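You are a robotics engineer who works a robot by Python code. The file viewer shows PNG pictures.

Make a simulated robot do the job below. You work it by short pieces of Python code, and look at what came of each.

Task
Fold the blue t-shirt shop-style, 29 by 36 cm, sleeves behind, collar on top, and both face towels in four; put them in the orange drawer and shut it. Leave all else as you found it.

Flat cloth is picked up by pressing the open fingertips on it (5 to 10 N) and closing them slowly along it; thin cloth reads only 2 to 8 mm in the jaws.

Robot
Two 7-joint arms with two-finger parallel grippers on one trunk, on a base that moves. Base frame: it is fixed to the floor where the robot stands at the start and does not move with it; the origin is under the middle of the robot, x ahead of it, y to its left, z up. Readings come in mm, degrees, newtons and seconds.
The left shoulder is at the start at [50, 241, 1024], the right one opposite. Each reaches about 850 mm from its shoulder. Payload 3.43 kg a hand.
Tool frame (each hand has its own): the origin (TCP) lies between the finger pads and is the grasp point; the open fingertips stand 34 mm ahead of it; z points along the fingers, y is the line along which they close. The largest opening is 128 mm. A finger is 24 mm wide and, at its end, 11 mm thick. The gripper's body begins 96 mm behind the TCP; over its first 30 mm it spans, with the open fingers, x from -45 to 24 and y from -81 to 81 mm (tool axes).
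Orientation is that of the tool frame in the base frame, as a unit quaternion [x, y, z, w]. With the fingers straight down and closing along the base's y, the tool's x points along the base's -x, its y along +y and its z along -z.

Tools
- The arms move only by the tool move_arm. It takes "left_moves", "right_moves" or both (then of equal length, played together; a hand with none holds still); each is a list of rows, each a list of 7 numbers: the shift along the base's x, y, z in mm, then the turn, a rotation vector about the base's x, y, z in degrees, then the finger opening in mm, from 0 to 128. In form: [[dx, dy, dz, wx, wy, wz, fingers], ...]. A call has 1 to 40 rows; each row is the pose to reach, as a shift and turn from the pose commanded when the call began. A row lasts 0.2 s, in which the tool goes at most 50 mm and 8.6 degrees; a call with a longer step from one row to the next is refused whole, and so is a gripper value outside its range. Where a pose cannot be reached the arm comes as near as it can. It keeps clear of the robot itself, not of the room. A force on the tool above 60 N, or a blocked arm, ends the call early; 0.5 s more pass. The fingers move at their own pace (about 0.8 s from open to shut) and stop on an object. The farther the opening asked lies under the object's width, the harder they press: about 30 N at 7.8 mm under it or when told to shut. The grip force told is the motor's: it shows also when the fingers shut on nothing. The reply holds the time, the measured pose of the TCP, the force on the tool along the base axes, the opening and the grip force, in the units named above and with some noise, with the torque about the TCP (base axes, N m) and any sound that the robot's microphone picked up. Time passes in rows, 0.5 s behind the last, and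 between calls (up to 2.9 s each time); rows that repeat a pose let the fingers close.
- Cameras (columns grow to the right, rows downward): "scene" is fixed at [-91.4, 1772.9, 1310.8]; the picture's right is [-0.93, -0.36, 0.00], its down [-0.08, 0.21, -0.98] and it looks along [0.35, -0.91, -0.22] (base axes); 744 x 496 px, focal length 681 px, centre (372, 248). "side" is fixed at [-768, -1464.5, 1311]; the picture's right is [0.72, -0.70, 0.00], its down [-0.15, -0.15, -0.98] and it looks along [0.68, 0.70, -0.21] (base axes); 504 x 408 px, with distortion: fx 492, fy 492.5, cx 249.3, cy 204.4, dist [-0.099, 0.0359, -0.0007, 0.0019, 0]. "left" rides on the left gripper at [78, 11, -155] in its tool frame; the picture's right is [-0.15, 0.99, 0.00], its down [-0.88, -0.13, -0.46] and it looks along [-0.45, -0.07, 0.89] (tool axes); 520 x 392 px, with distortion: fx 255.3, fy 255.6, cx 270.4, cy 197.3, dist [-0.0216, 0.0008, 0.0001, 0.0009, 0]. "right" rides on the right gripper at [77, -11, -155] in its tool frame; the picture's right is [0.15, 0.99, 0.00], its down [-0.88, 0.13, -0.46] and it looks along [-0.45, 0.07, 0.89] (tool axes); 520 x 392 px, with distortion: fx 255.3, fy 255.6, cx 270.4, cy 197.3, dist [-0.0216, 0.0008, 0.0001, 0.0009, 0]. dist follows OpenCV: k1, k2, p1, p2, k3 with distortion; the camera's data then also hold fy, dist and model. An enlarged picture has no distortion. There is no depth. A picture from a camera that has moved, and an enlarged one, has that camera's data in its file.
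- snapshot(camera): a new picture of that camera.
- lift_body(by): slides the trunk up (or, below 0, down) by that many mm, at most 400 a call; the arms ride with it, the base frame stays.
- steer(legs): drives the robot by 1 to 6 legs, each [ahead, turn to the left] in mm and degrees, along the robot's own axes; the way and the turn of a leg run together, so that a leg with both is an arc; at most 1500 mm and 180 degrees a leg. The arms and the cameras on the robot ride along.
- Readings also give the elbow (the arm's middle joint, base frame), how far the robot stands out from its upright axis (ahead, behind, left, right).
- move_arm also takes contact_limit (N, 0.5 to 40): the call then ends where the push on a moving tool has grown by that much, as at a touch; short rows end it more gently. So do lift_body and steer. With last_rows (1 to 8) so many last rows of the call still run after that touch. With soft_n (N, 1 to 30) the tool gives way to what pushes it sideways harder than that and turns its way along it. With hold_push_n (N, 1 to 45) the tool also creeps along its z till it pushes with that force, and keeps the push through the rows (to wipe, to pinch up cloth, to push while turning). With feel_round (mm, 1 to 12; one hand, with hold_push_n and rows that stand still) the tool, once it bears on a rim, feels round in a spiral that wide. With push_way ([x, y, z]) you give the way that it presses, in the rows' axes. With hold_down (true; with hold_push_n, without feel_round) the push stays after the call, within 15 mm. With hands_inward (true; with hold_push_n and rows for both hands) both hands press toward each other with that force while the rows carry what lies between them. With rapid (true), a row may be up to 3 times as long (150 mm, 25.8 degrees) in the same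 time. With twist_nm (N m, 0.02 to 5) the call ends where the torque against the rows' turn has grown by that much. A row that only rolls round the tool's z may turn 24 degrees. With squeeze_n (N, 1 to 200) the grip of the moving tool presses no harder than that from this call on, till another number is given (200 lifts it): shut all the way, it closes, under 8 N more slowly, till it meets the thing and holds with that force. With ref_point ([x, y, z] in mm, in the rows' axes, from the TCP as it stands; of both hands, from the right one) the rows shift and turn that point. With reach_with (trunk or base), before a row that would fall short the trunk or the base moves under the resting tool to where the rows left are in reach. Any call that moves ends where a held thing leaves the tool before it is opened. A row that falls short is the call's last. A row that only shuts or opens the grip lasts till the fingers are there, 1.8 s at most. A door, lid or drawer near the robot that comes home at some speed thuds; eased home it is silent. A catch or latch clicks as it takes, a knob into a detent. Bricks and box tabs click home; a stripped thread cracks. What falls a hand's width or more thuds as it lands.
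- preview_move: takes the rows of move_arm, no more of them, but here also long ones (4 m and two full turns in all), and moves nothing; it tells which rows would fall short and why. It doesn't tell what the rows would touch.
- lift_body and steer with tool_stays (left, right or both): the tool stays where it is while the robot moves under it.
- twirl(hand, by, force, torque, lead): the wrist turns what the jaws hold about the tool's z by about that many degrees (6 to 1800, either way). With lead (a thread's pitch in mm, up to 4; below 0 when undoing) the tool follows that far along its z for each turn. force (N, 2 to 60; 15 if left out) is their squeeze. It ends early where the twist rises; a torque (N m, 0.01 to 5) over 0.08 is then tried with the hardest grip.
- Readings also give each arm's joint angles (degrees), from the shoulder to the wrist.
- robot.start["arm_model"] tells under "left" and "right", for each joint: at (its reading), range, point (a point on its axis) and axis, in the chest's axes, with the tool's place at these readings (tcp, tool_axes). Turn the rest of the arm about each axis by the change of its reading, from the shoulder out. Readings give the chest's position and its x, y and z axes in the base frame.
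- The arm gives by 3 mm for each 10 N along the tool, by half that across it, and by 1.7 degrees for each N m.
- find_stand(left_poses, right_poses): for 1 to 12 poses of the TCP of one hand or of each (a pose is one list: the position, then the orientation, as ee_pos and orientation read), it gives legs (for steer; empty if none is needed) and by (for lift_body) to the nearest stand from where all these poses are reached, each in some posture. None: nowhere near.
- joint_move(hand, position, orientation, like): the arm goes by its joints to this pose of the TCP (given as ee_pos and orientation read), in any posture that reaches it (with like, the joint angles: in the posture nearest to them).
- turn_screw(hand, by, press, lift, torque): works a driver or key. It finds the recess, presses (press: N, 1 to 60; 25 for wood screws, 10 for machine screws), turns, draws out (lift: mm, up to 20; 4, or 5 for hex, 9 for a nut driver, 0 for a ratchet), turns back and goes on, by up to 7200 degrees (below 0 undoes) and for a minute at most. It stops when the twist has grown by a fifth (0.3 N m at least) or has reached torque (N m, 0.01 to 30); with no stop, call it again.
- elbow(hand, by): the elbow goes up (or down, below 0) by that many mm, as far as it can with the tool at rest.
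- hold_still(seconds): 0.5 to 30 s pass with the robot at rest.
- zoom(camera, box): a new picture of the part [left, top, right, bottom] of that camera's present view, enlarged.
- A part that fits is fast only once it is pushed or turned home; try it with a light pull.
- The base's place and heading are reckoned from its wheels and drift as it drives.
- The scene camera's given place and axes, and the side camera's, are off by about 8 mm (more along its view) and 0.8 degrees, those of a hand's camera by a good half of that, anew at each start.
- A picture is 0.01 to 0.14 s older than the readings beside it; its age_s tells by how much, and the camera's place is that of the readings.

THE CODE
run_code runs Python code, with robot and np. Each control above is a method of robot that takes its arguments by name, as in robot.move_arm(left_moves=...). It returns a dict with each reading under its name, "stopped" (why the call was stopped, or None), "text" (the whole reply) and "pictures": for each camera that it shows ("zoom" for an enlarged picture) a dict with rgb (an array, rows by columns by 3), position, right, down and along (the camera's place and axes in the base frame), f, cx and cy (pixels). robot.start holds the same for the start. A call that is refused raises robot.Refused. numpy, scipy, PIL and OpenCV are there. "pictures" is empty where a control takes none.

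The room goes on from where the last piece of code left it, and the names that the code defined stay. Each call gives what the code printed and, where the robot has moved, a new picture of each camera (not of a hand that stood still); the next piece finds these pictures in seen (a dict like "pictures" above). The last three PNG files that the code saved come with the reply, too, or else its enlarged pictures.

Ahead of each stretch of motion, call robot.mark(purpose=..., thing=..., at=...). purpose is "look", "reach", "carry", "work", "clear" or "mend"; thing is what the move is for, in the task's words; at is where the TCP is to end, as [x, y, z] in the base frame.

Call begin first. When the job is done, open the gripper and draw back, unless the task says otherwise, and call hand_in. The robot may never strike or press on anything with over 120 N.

Request:
begin()

```text
The code runs in /workdir/runs/start0.
clock: 0.0
left_ee_pos: [421.9, 126.4, 1030.9]
left_orientation: [0.001, 1.0, 0.0, 0.0]
left_wrist_force: [0.0, 0.0, 0.0]
left_moment: [0.0, 0.0, 0.0]
left_width: 128.1
left_finger_force: 0.1
left_joint angles: [134.5, 28.4, -105.8, 90.2, -51.5, 97.1, -121.3]
left_elbow: [255.0, 371.0, 1217.0]
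right_ee_pos: [401.9, -179.8, 967.3]
right_orientation: [0.0, 1.0, 0.001, 0.0]
right_wrist_force: [0.0, 0.0, 0.0]
right_moment: [0.0, 0.0, 0.0]
right_width: 128.1
right_finger_force: 0.1
right_joint angles: [124.1, 42.6, -98.9, 105.8, -62.0, 97.2, -116.9]
right_elbow: [252.0, -436.0, 1156.0]
trunk travel left (down, up): [-195.0, 206.0]
robot x, y, heading: [1.3, 3.4, -0.2]
stands out: [470.0, 280.0, 440.0, 500.0]
chest position: [0.0, 0.0, 1023.6]
chest axes: [[1.0, 0.0, 0.0], [0.0, 1.0, 0.0], [0.0, 0.0, 1.0]]
at 0 s; pictures: scene, right, left, side
```

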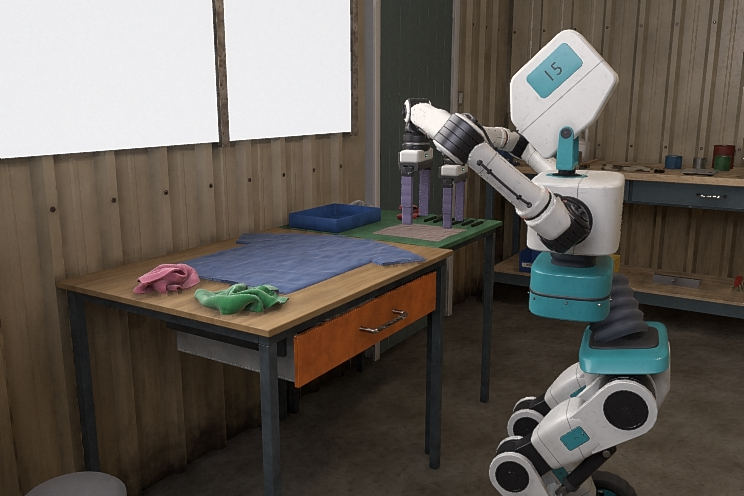

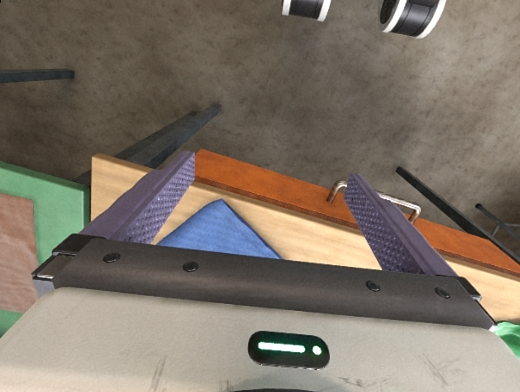

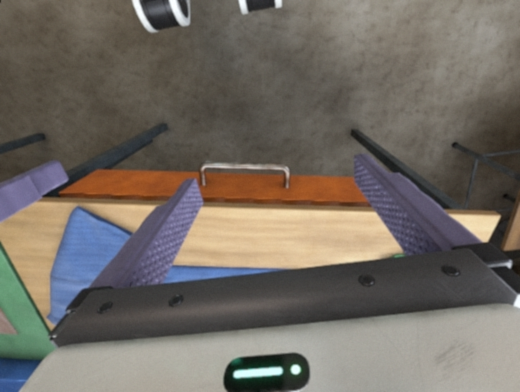

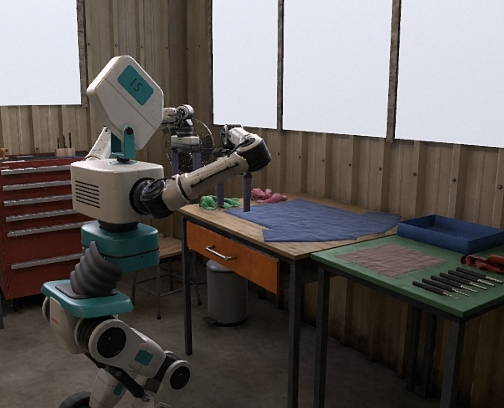

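```python
import numpy as np, cv2, json
from PIL import Image
print(robot.start.keys())
for k,v in robot.start['pictures'].items():
    print(k, {a:(b if a!='rgb' else b.shape) for a,b in v.items()})
print(robot.start['arm_model'])
z1=robot.zoom(camera='scene', box=[40,180,500,400])
z2=robot.zoom(camera='side', box=[160,160,500,330])
z3=robot.zoom(camera='scene', box=[115,240,315,340])
print({a:(b if a!='rgb' else b.shape) for a,b in z1['pictures']['zoom'].items()})
```

```text
dict_keys(['stopped', 'text', 'clock', 'left_ee_pos', 'left_orientation', 'left_wrist_force', 'left_moment', 'left_width', 'left_finger_force', 'left_joint angles', 'left_elbow', 'right_ee_pos', 'right_orientation', 'right_wrist_force', 'right_moment', 'right_width', 'right_finger_force', 'right_joint angles', 'right_elbow', 'trunk travel left (down, up)', 'robot x, y, heading', 'stands out', 'chest position', 'chest axes', 'pictures', 'arm_model'])
scene {'position': array([ -91.4, 1772.9, 1310.8]), 'right': array([-0.9338, -0.3578,  0.    ]), 'down': array([-0.079 ,  0.2062, -0.9753]), 'along': array([ 0.349 , -0.9107, -0.2208]), 'f': 681.4, 'cx': 372.0, 'cy': 248.0, 'age_s': 0.05, 'rgb': (496, 744, 3)}
right {'position': array([ 324.9, -191.2, 1122.3]), 'right': array([-1.474e-01,  9.891e-01,  4.000e-04]), 'down': array([0.881 , 0.1311, 0.4545]), 'along': array([ 0.4495,  0.0673, -0.8907]), 'f': 255.3, 'cx': 270.4, 'cy': 197.3, 'fy': 255.6, 'dist': array([-0.0216,  0.0008,  0.0001,  0.0009,  0.    ]), 'model': 'radial', 'age_s': 0.047, 'rgb': (392, 520, 3)}
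left {'position': array([ 344.4,  137.5, 1185.5]), 'right': array([ 1.457e-01,  9.893e-01, -7.000e-04]), 'down': array([ 0.8809, -0.1294,  0.4554]), 'along': array([ 0.4504, -0.067 , -0.8903]), 'f': 255.3, 'cx': 270.4, 'cy': 197.3, 'fy': 255.6, 'dist': array([-0.0216,  0.0008,  0.0001,  0.0009,  0.    ]), 'model': 'radial', 'age_s': 0.046, 'rgb': (392, 520, 3)}
side {'position': array([ -768. , -1464.5,  1311. ]), 'right': array([ 0.7172, -0.6969,  0.    ]), 'down': array([-0.1454, -0.1497, -0.978 ]), 'along': array([ 0.6815,  0.7014, -0.2087]), 'f': 492.0, 'cx': 249.3, 'cy': 204.4, 'fy': 492.5, 'dist': array([-0.099 ,  0.0359, -0.0007,  0.0019,  0.    ]), 'model': 'radial', 'age_s': 0.037, 'rgb': (408, 504, 3)}
{'left': {'at': [134.54, 28.36, -105.84, 90.22, -51.52, 97.09, -121.3], 'range': [[-66.0, 170.0], [-23.0, 147.0], [-147.0, 147.0], [2.0, 144.0], [-164.0, 164.0], [-115.0, 115.0], [-172.0, 172.0]], 'point': [[50.0, 176.8, 0.0], [50.0, 241.2, 0.0], [108.3, 285.3, 57.4], [254.8, 371.5, 193.8], [316.8, 299.5, 218.1], [421.8, 126.4, 243.3], [421.8, 126.4, 188.3]], 'axis': [[0.0, -1.0, 0.0], [-0.7014, 0.0, 0.7128], [-0.6272, -0.4751, -0.6172], [0.5823, 0.2402, -0.7767], [-0.5148, 0.8483, -0.1236], [0.8549, 0.5188, 0.0002], [-0.0003, 0.0001, 1.0]], 'slides': [False, False, False, False, False, False, False], 'tcp': [421.9, 126.4, 7.3], 'tool_axes': [[-1.0, 0.0009, -0.0003], [0.0009, 1.0, -0.0001], [0.0003, -0.0001, -1.0]]}, 'right': {'at': [124.07, 42.56, -98.86, 105.8, -62.05, 97.16, -116.93], 'range': [[-66.0, 170.0], [-23.0, 147.0], [-147.0, 147.0], [2.0, 144.0], [-164.0, 164.0], [-115.0, 115.0], [-172.0, 172.0]], 'point': [[50.0, -176.7, 0.0], [50.0, -241.1, 0.0], [106.7, -304.1, 38.4], [251.9, -436.3, 132.9], [310.3, -360.4, 154.2], [402.1, -180.0, 179.7], [402.0,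 -179.9, 124.7]], 'axis': [[0.0, -1.0, 0.0], [0.5602, 0.0, -0.8283], [0.6101, -0.6764, 0.4127], [-0.4672, 0.1135, 0.8768], [0.4496, 0.8844, 0.1251], [-0.8915, 0.4531, 0.0009], [-0.0006, 0.0009, -1.0]], 'slides': [False, False, False, False, False, False, False], 'tcp': [401.9, -179.8, -56.3], 'tool_axes': [[-1.0, 0.0002, 0.0006], [0.0002, 1.0, 0.0009], [-0.0006, 0.0009, -1.0]]}}
{'position': array([ -91.4, 1772.9, 1310.8]), 'right': array([-0.9338, -0.3578,  0.    ]), 'down': array([-0.079 ,  0.2062, -0.9753]), 'along': array([ 0.349 , -0.9107, -0.2208]), 'f': 1102.0, 'cx': 537.0, 'cy': 180.1, 'age_s': 0.05, 'rgb': (496, 744, 3)}
at 0 s; pictures: 002_zoom.png, 003_zoom.png, 004_zoom.png
```

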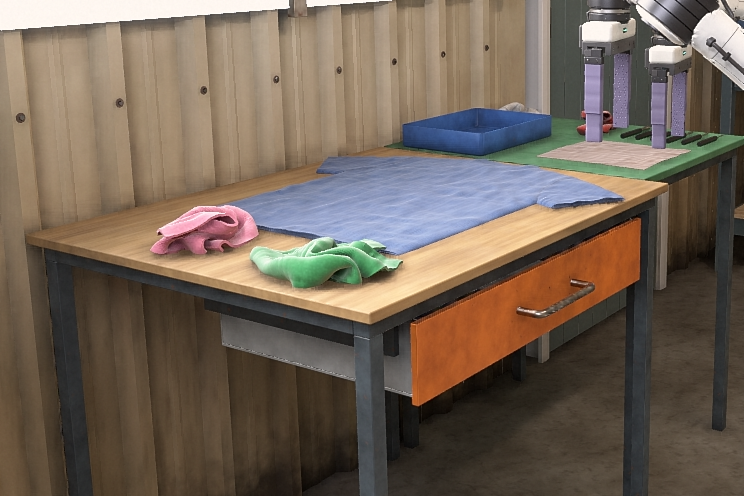

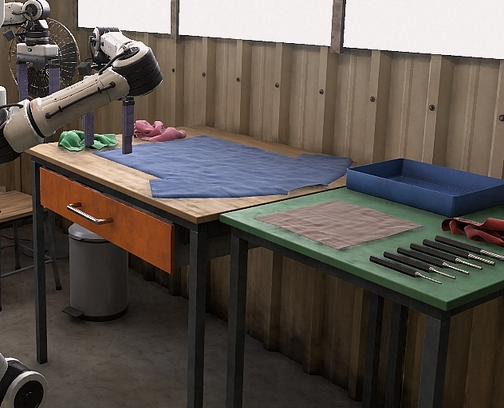

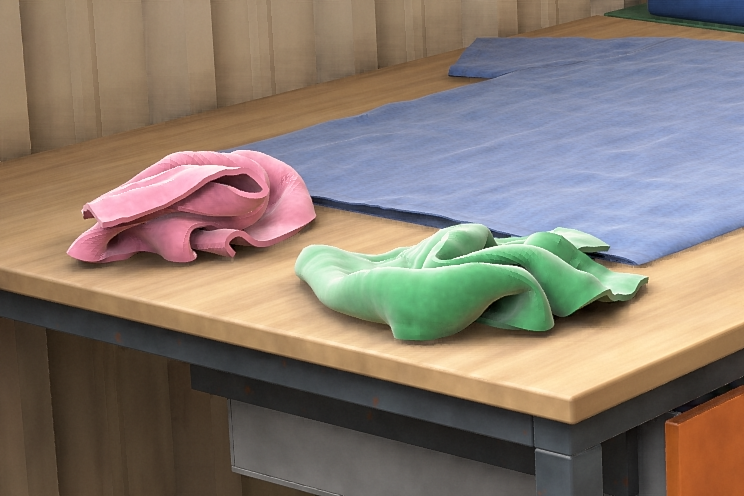

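```python
def K_of(c):
    return np.array([[c['f'],0,c['cx']],[0,c.get('fy',c['f']),c['cy']],[0,0,1.]])
def R_of(c):
    return np.array([c['right'],c['down'],c['along']],float)
def ray(c,u,v):
    d=c.get('dist',None)
    if d is not None:
        p=cv2.undistortPoints(np.array([[[u,v]]],float),K_of(c),np.array(d,float))[0,0]
    else:
        p=np.array([(u-c['cx'])/c['f'],(v-c['cy'])/c.get('fy',c['f'])])
    r=R_of(c).T@np.array([p[0],p[1],1.])
    return np.array(c['position'],float), r/np.linalg.norm(r)
def onz(c,u,v,z):
    o,r=ray(c,u,v); t=(z-o[2])/r[2]; return o+t*r
def proj(c,P):
    P=np.atleast_2d(np.array(P,float))
    q=(P-np.array(c['position']))@R_of(c).T
    x=q[:,0]/q[:,2]; y=q[:,1]/q[:,2]
    d=c.get('dist',None)
    if d is not None:
        k1,k2,p1,p2,k3=d; r2=x*x+y*y; s=1+k1*r2+k2*r2**2+k3*r2**3
        x,y=x*s+2*p1*x*y+p2*(r2+2*x*x), y*s+p1*(r2+2*y*y)+2*p2*x*y
    uv=np.stack([c['f']*x+c['cx'],c.get('fy',c['f'])*y+c['cy']],1)
    uv[q[:,2]<=1]=-1e4
    return uv
def tri(*obs):
    A=np.zeros((3,3)); b=np.zeros(3); rs=[]
    for c,u,v in obs:
        o,r=ray(c,u,v); M=np.eye(3)-np.outer(r,r); A+=M; b+=M@o; rs.append((o,M))
    P=np.linalg.solve(A,b)
    return P,[round(float(np.linalg.norm(M@(P-o))),1) for o,M in rs]
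S0=robot.start['pictures']
def Z(cam,box):
    return robot.zoom(camera=cam,box=box)['pictures']['zoom']
def save(c,name,scale=1):
    a=c['rgb'] if isinstance(c,dict) else c
    im=Image.fromarray(np.asarray(a).astype(np.uint8))
    if scale!=1: im=im.resize((int(im.width*scale),int(im.height*scale)),Image.LANCZOS)
    im.save(name)
za=Z('scene',[240,240,480,400]); zb=Z('side',[170,190,330,320]); zc=Z('scene',[220,200,460,310])
```

```text
at 0 s; pictures: 005_zoom.png, 006_zoom.png, 007_zoom.png
```

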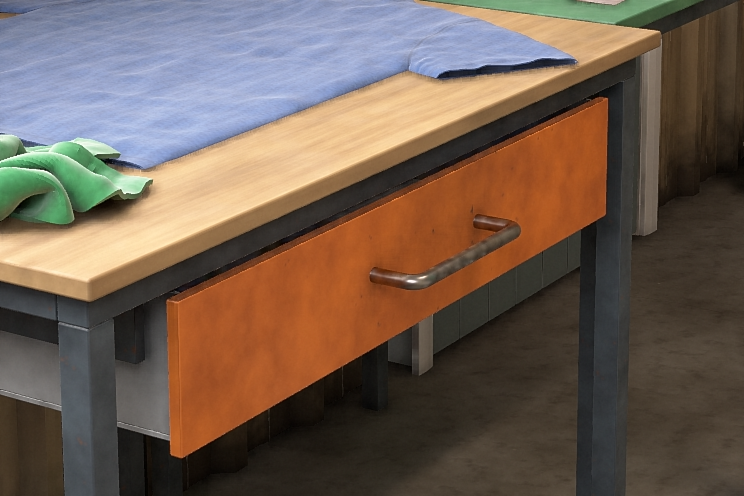

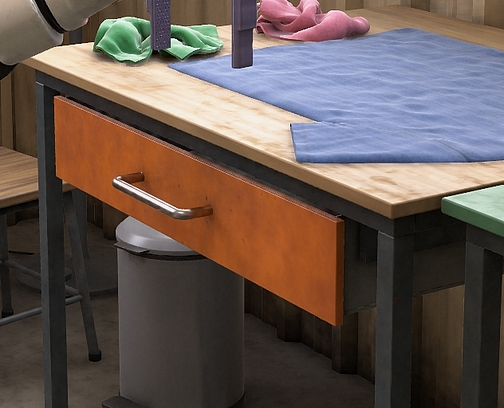

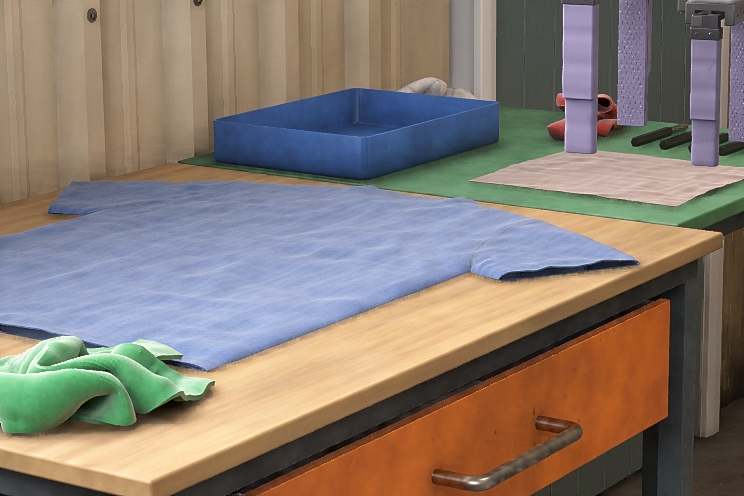

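```python
L0=S0['left'];R0=S0['right']
print('FR',tri((za,660,32),(zb,391,204)))
print('FR+R',tri((za,660,32),(zb,391,204),(R0,92,154)))
print('FL',tri((za,88,283),(zb,22,60)))
print('FL+L',tri((za,88,283),(zb,22,60),(L0,501,213)))
print('dr TL',tri((za,178,301),(zb,54,98)))
print('dr TR',tri((za,607,98),(zb,336,219)))
print('dr BL',tri((za,181,458),(zb,56,176)))
print('dr BR',tri((za,606,215),(zb,336,326)))
print('h baseL',tri((za,374,275),(zb,140,177)), tri((za,374,275),(zb,140,177),(L0,287,187)))
print('h baseR',tri((za,477,221),(zb,209,210)), tri((za,477,221),(zb,209,210),(L0,203,184),(R0,329,200)))
print('h L',tri((za,417,283),(zb,116,182),(L0,287,168)))
print('h R',tri((za,515,229),(zb,181,215),(L0,203,165),(R0,341,183)))
print('sleeve tip',tri((za,577,61),(zb,297,162)),tri((za,577,61),(zb,297,162),(L0,77,207),(R0,220,198)))
print('sleeve tip2',tri((za,438,78),(zb,291,125)))
print('hem near',tri((za,146,168),(zb,167,66)))
save(L0,'l0.png',2);save(R0,'r0.png',2)
```

```text
FR (array([ 457.04208886, -424.52840377,  793.07958991]), [0.7, 0.7])
FR+R (array([ 459.99917471, -418.91618414,  792.04764901]), [4.8, 2.6, 4.5])
FL (array([640.57813784, 503.15104483, 783.67043742]), [8.3, 8.3])
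FL+L (array([638.87134685, 512.1025065 , 786.72224155]), [7.8, 12.2, 7.8])
dr TL (array([623.14768791, 399.67424838, 739.72376033]), [5.2, 5.2])
dr TR (array([ 485.79174036, -317.04868611,  742.84529082]), [0.1, 0.1])
dr BL (array([623.58481366, 401.33417622, 611.96372442]), [3.7, 3.7])
dr BR (array([ 484.83344869, -320.23114032,  612.40570289]), [0.5, 0.5])
h baseL (array([569.01879516, 131.93977485, 680.7698859 ]), [3.5, 3.5]) (array([572.93010246, 136.41293114, 681.75416547]), [4.8, 6.0, 6.6])
h baseR (array([535.55855534, -47.10184313, 681.00117321]), [2.5, 2.5]) (array([539.21866341, -42.78822118, 680.79723471]), [5.0, 3.9, 7.4, 2.3])
h L (array([531.06224373, 140.80660684, 681.36008617]), [5.0, 4.8, 5.9])
h R (array([498.49000248, -31.33757939, 681.12470318]), [5.8, 4.3, 6.2, 1.0])
sleeve tip (array([ 497.01688367, -244.14474193,  796.28085041]), [2.7, 2.7]) (array([ 502.8641846 , -237.96918976,  795.42343098]), [7.6, 4.1, 8.6, 1.1])
sleeve tip2 (array([ 605.75694506, -127.10251335,  797.55193388]), [1.3, 1.3])
hem near (array([727.29130362, 253.99744944, 796.20794606]), [3.4, 3.4])
at 0 s; pictures: l0.png, r0.png
```

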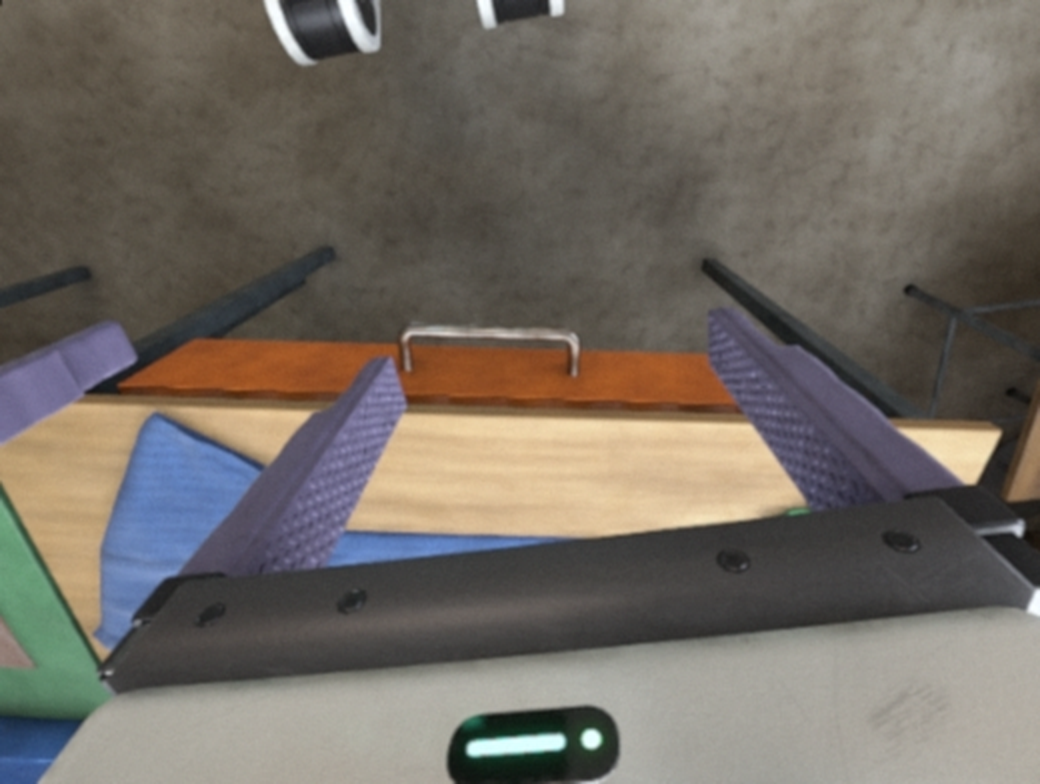

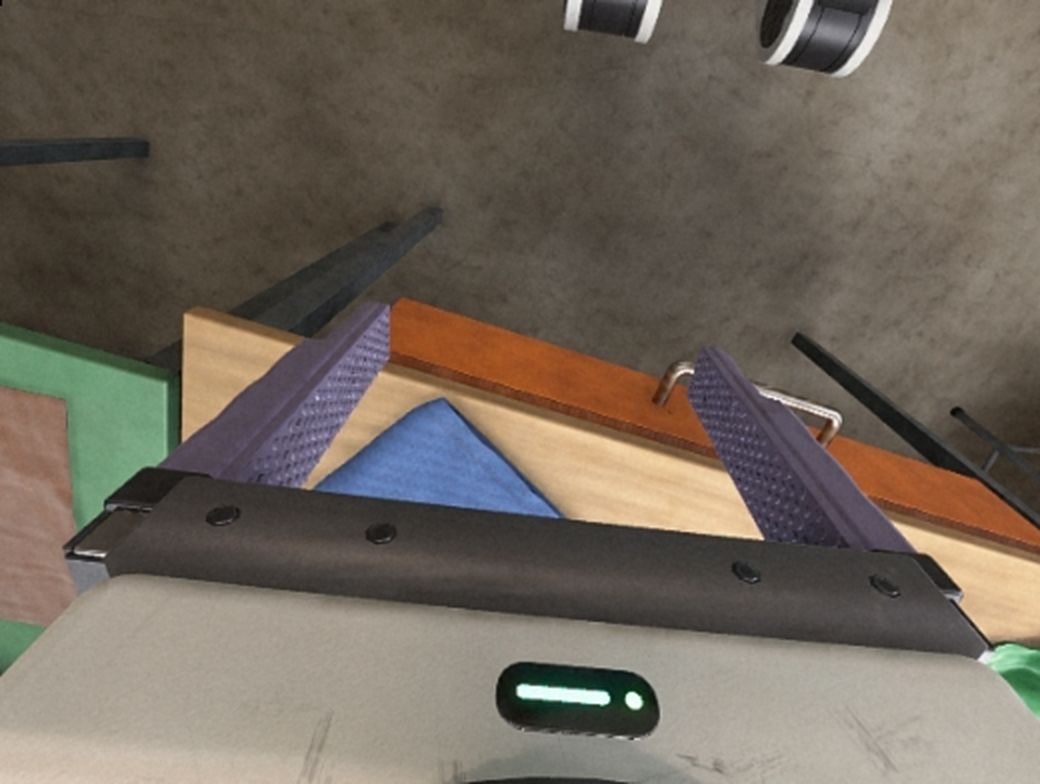

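```python
TH=np.radians(-10.9); TO=np.array([460,-419.]); ZT=790.
EA=np.array([np.cos(TH),np.sin(TH),0]); EB=np.array([-np.sin(TH),np.cos(TH),0]); EZ=np.array([0,0,1.])
def W(a,b,z): return np.array([TO[0],TO[1],0])+a*EA+b*EB+z*EZ
def T(P):
    d=np.array(P,float)-np.array([TO[0],TO[1],0]); return np.array([d@EA,d@EB,d[2]])
from PIL import ImageDraw
def ortho(cams,z=793,ar=(-60,860),br=(-60,1020),s=1.0,grid=100,name=None,pts=None):
    # picture: up = +a (away from robot), left = +b
    H=int((ar[1]-ar[0])*s); Wd=int((br[1]-br[0])*s)
    aa=ar[1]-(np.arange(H)+.5)/s; bb=br[1]-(np.arange(Wd)+.5)/s
    A,B=np.meshgrid(aa,bb,indexing='ij')
    P=np.array([TO[0],TO[1],z])+A.reshape(-1,1)*EA+B.reshape(-1,1)*EB
    out=np.zeros((H,Wd,3),np.uint8)
    if isinstance(cams,dict): cams=[cams]
    for c in cams:
        uv=proj(c,P).reshape(H,Wd,2).astype(np.float32)
        h,w=c['rgb'].shape[:2]
        m=(uv[...,0]>=0)&(uv[...,0]<w-1)&(uv[...,1]>=0)&(uv[...,1]<h-1)
        im=cv2.remap(np.ascontiguousarray(c['rgb']).astype(np.uint8),uv[...,0],uv[...,1],cv2.INTER_CUBIC)
        out[m]=im[m]
    im=Image.fromarray(out); d=ImageDraw.Draw(im,'RGBA')
    if grid:
        for a in range(int(np.ceil(ar[0]/grid))*grid,int(ar[1]),grid):
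            y=(ar[1]-a)*s; d.line([(0,y),(Wd,y)],fill=(255,255,0,70)); d.text((2,y-11),'a%d'%a,fill=(255,255,0,255))
        for b in range(int(np.ceil(br[0]/grid))*grid,int(br[1]),grid):
            x=(br[1]-b)*s; d.line([(x,0),(x,H)],fill=(255,255,0,70)); d.text((x+2,2),'b%d'%b,fill=(255,255,0,255))
    if pts is not None:
        for p in pts:
            x=(br[1]-p[1])*s;y=(ar[1]-p[0])*s; d.ellipse([x-3,y-3,x+3,y+3],outline=(255,0,0,255))
    if name: im.save(name)
    return im
def tiles(cam,x0,y0,x1,y1,w,h):
    out=[]
    for x in np.arange(x0,x1-10,w-6):
        for y in np.arange(y0,y1-10,h-6):
            out.append(Z(cam,[float(x),float(y),float(x+w),float(y+h)]))
    return out
ts=tiles('scene',50,222,460,345,150,100)
td=tiles('side',170,180,420,265,110,89)
ortho(ts,name='o_scene.png'); ortho(td,name='o_side.png')
print(len(ts),len(td))
```

```text
6 3
at 0 s; pictures: o_scene.png, o_side.png
```

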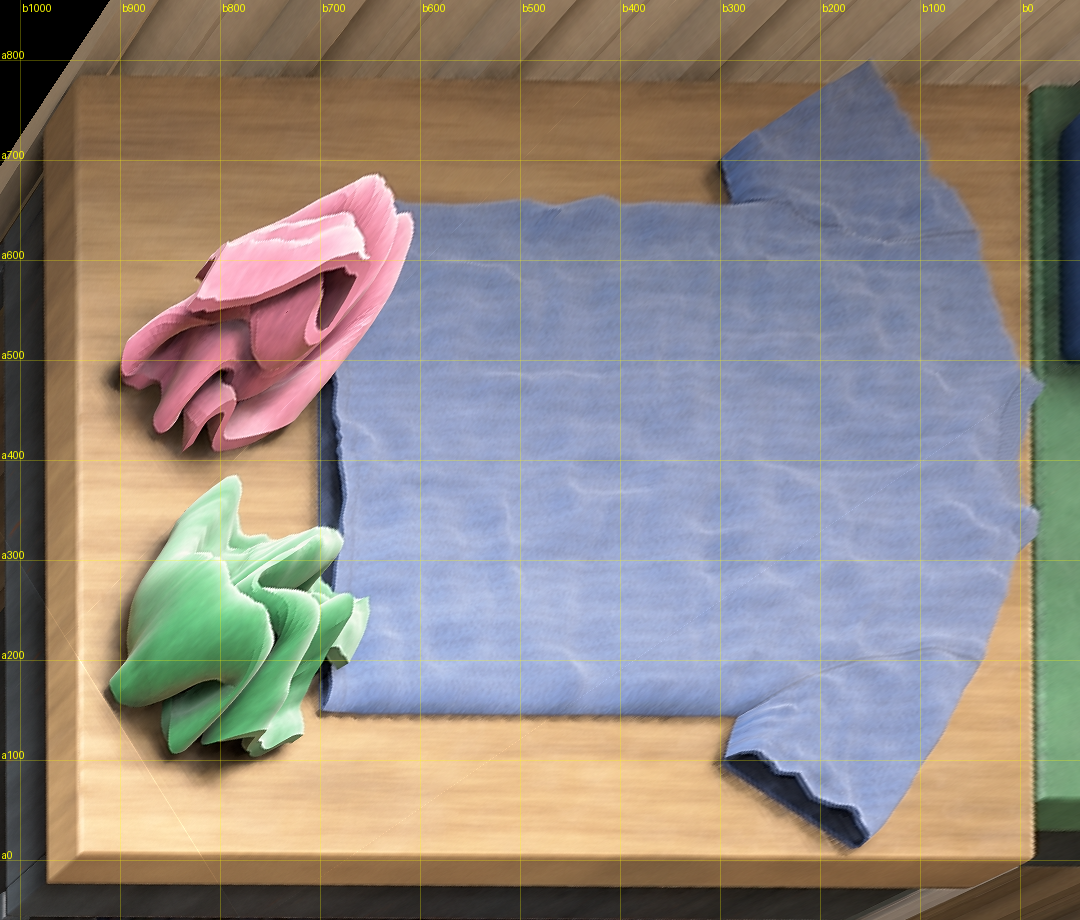

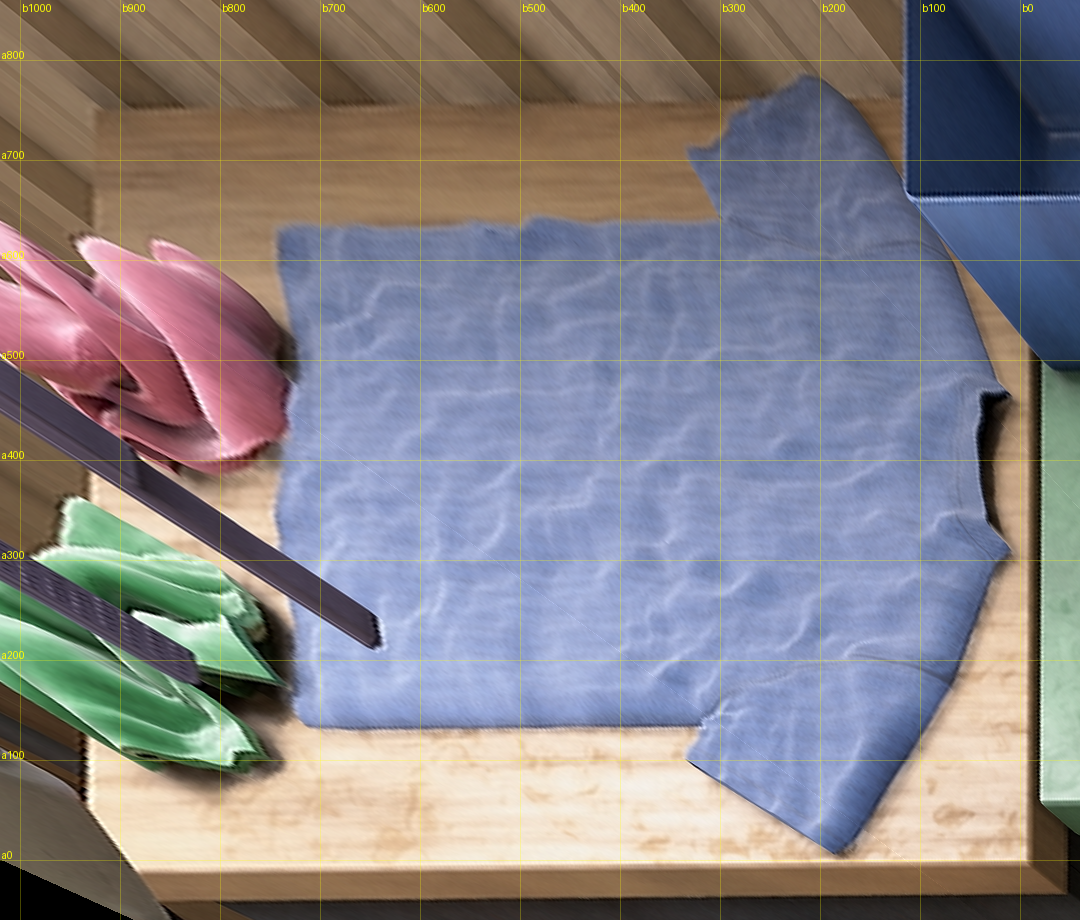

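```python
zd=Z('side',[335,205,405,255]); ze=Z('scene',[440,200,740,496]); zf=Z('side',[10,170,250,408])
save(zd,'a.png',2); save(ze,'b.png',1.5); save(zf,'c.png',2)
```

```text
at 0 s; pictures: a.png, b.png, c.png
```

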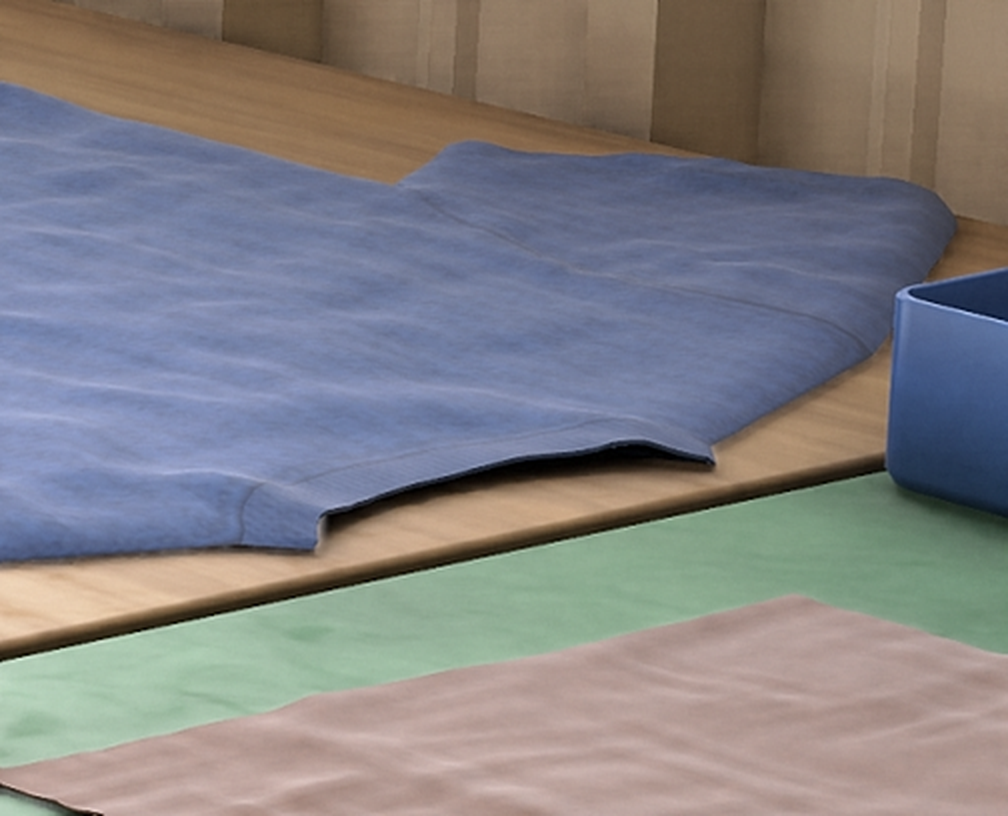

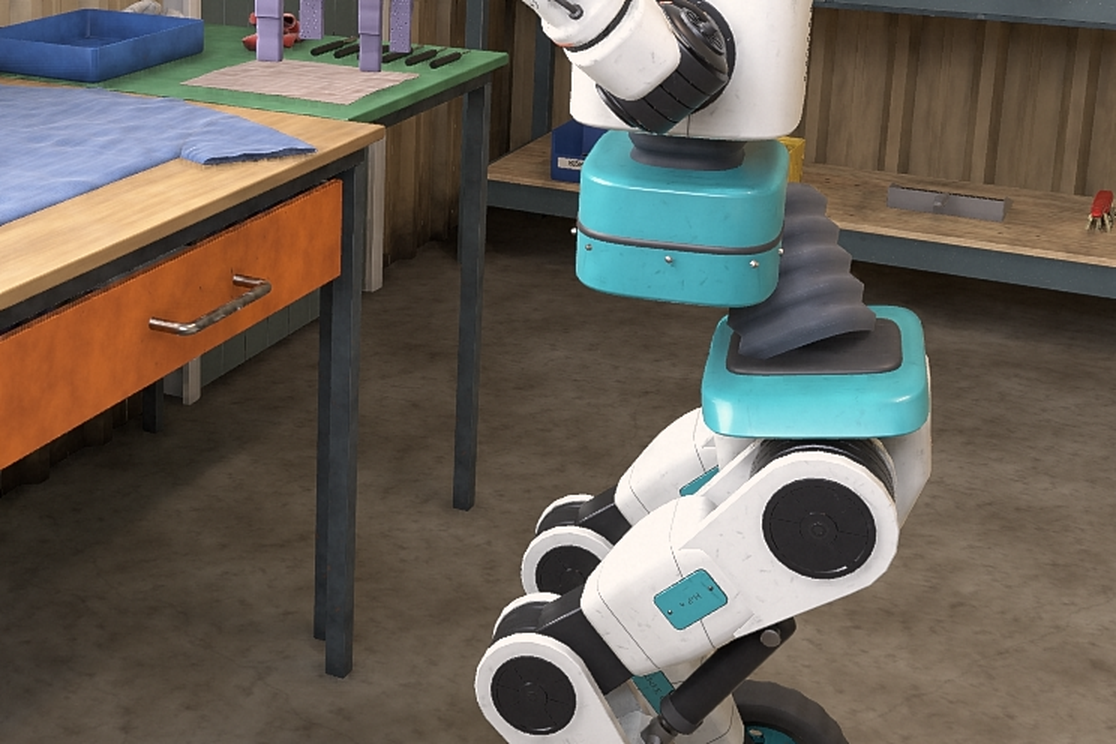

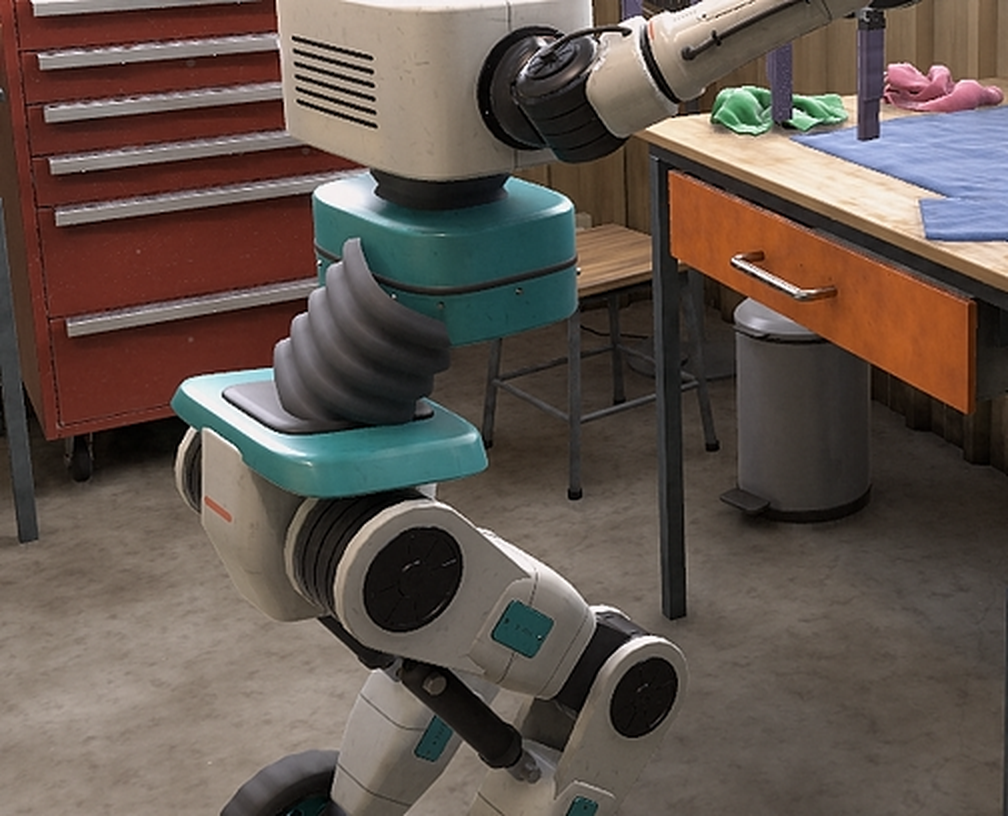

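```python
from scipy.spatial.transform import Rotation as Rot
def tipbox(st,h):
    p=np.array(st[h+'_ee_pos']);R=Rot.from_quat(st[h+'_orientation']).as_matrix();w=st[h+'_width']/2
    out=[]
    for s in(-1,1):
        out.append(np.array([p+R@np.array([x,s*(w+y),34]) for x,y in((-12,0),(12,0),(12,11),(-12,11))]))
    return out
def overlay(c,polys,name,scale=2):
    im=Image.fromarray(c['rgb'].astype(np.uint8)).resize((int(c['rgb'].shape[1]*scale),int(c['rgb'].shape[0]*scale)),Image.LANCZOS)
    d=ImageDraw.Draw(im)
    for P in polys:
        uv=(proj(c,P)+0.5)*scale-0.5
        if len(uv)==1: d.ellipse([uv[0,0]-3,uv[0,1]-3,uv[0,0]+3,uv[0,1]+3],outline=(255,0,0))
        else: d.line([tuple(q) for q in uv]+[tuple(uv[0])],fill=(255,0,0))
    im.save(name)
zg=Z('scene',[370,175,494,258]); zh=Z('side',[165,155,265,236])
st=robot.start
overlay(zg,tipbox(st,'left')+tipbox(st,'right'),'a.png',1.5); overlay(zh,tipbox(st,'left')+tipbox(st,'right'),'b.png',2)
overlay(L0,tipbox(st,'left')+tipbox(st,'right'),'c.png',2)
def ony(c,u,v,y):
    o,r=ray(c,u,v); t=(y-o[1])/r[1]; return (o+t*r).round()
print('teal front',ony(ze,578/1.5,275/1.5,90),ony(zf,578/2,310/2,-90))
print('teal bottom',ony(ze,670/1.5,303/1.5,120),ony(zf,500/2,335/2,-120))
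print('hip plate',ony(ze,703/1.5,415/1.5,160),ony(zf,487/2,460/2,-160))
print('knee',ony(ze,476/1.5,690/1.5,200),ony(zf,686/2,680/2,-200))
print('hipjoint',ony(ze,818/1.5,528/1.5,240),ony(zf,412/2,578/2,-240), 'kneejoint',ony(ze,533/1.5,693/1.5,230),ony(zf,645/2,695/2,-230))
print('chest front',ony(ze,572/1.5,110/1.5,130))
```

```text
teal front [125.  90. 778.] [134. -90. 760.]
teal bottom [ 32. 120. 769.] [  23. -120.  768.]
hip plate [ -8. 160. 674.] [ -21. -160.  663.]
knee [190. 200. 362.] [ 178. -200.  364.]
hipjoint [-118.  240.  613.] [-147. -240.  617.] kneejoint [129. 230. 389.] [ 104. -230.  391.]
chest front [134. 130. 956.]
at 0 s; pictures: a.png, b.png, c.png
```

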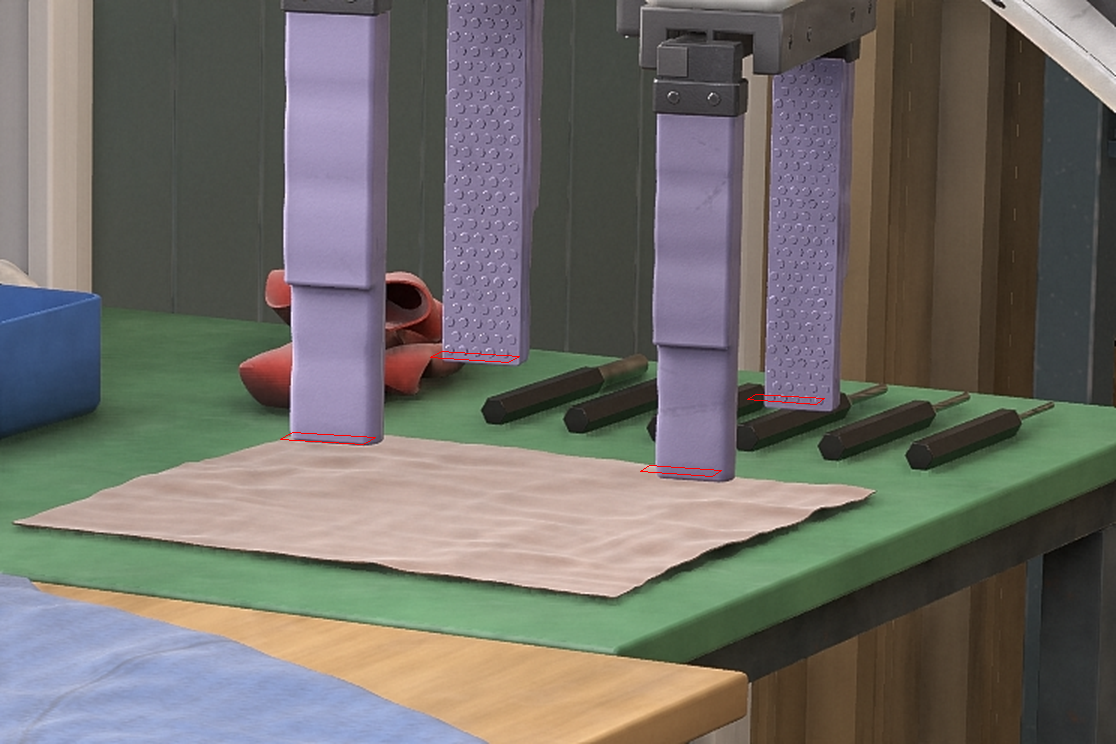

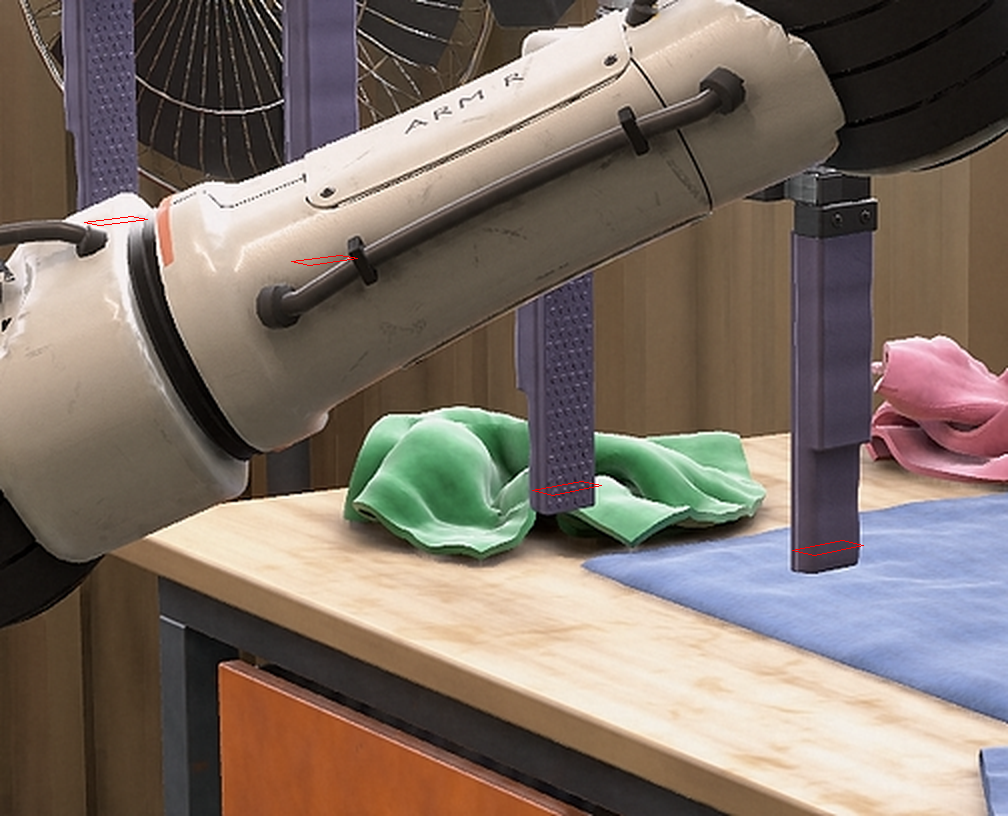

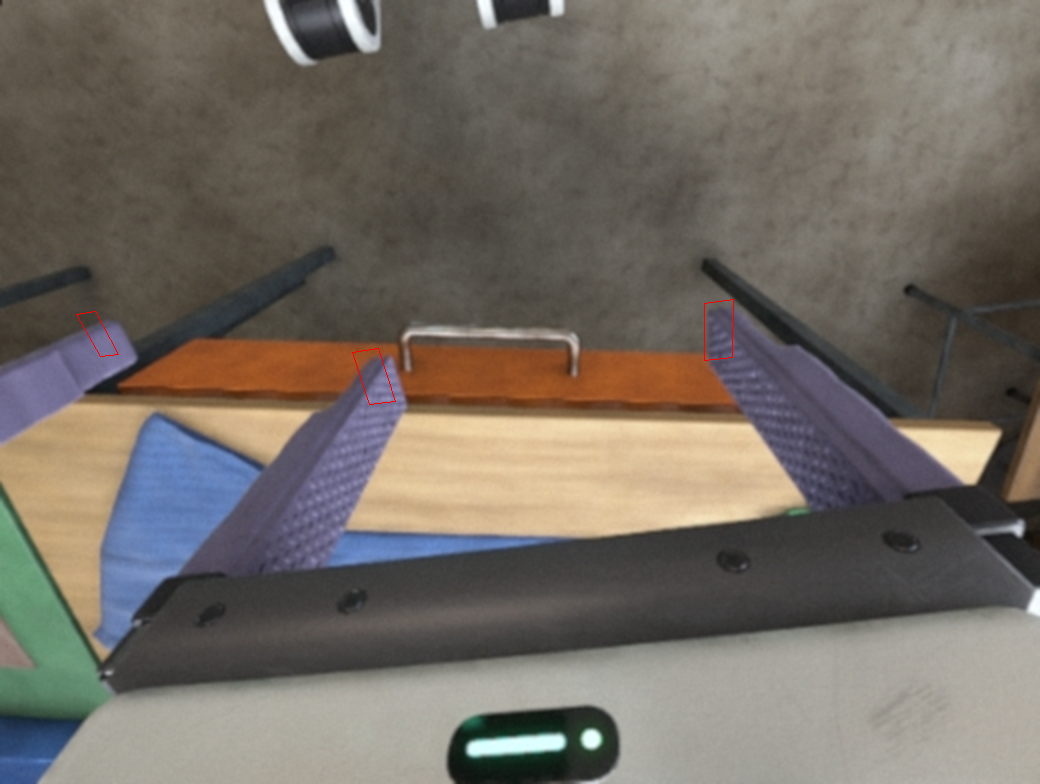

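```python
overlay(R0,tipbox(st,'right'),'c.png',2)
zi=Z('scene',[40,250,164,333]); zj=Z('side',[250,170,350,251])
save(zi,'a.png',1.5); save(zj,'b.png',2)
```

```text
at 0 s; pictures: c.png, a.png, b.png
```

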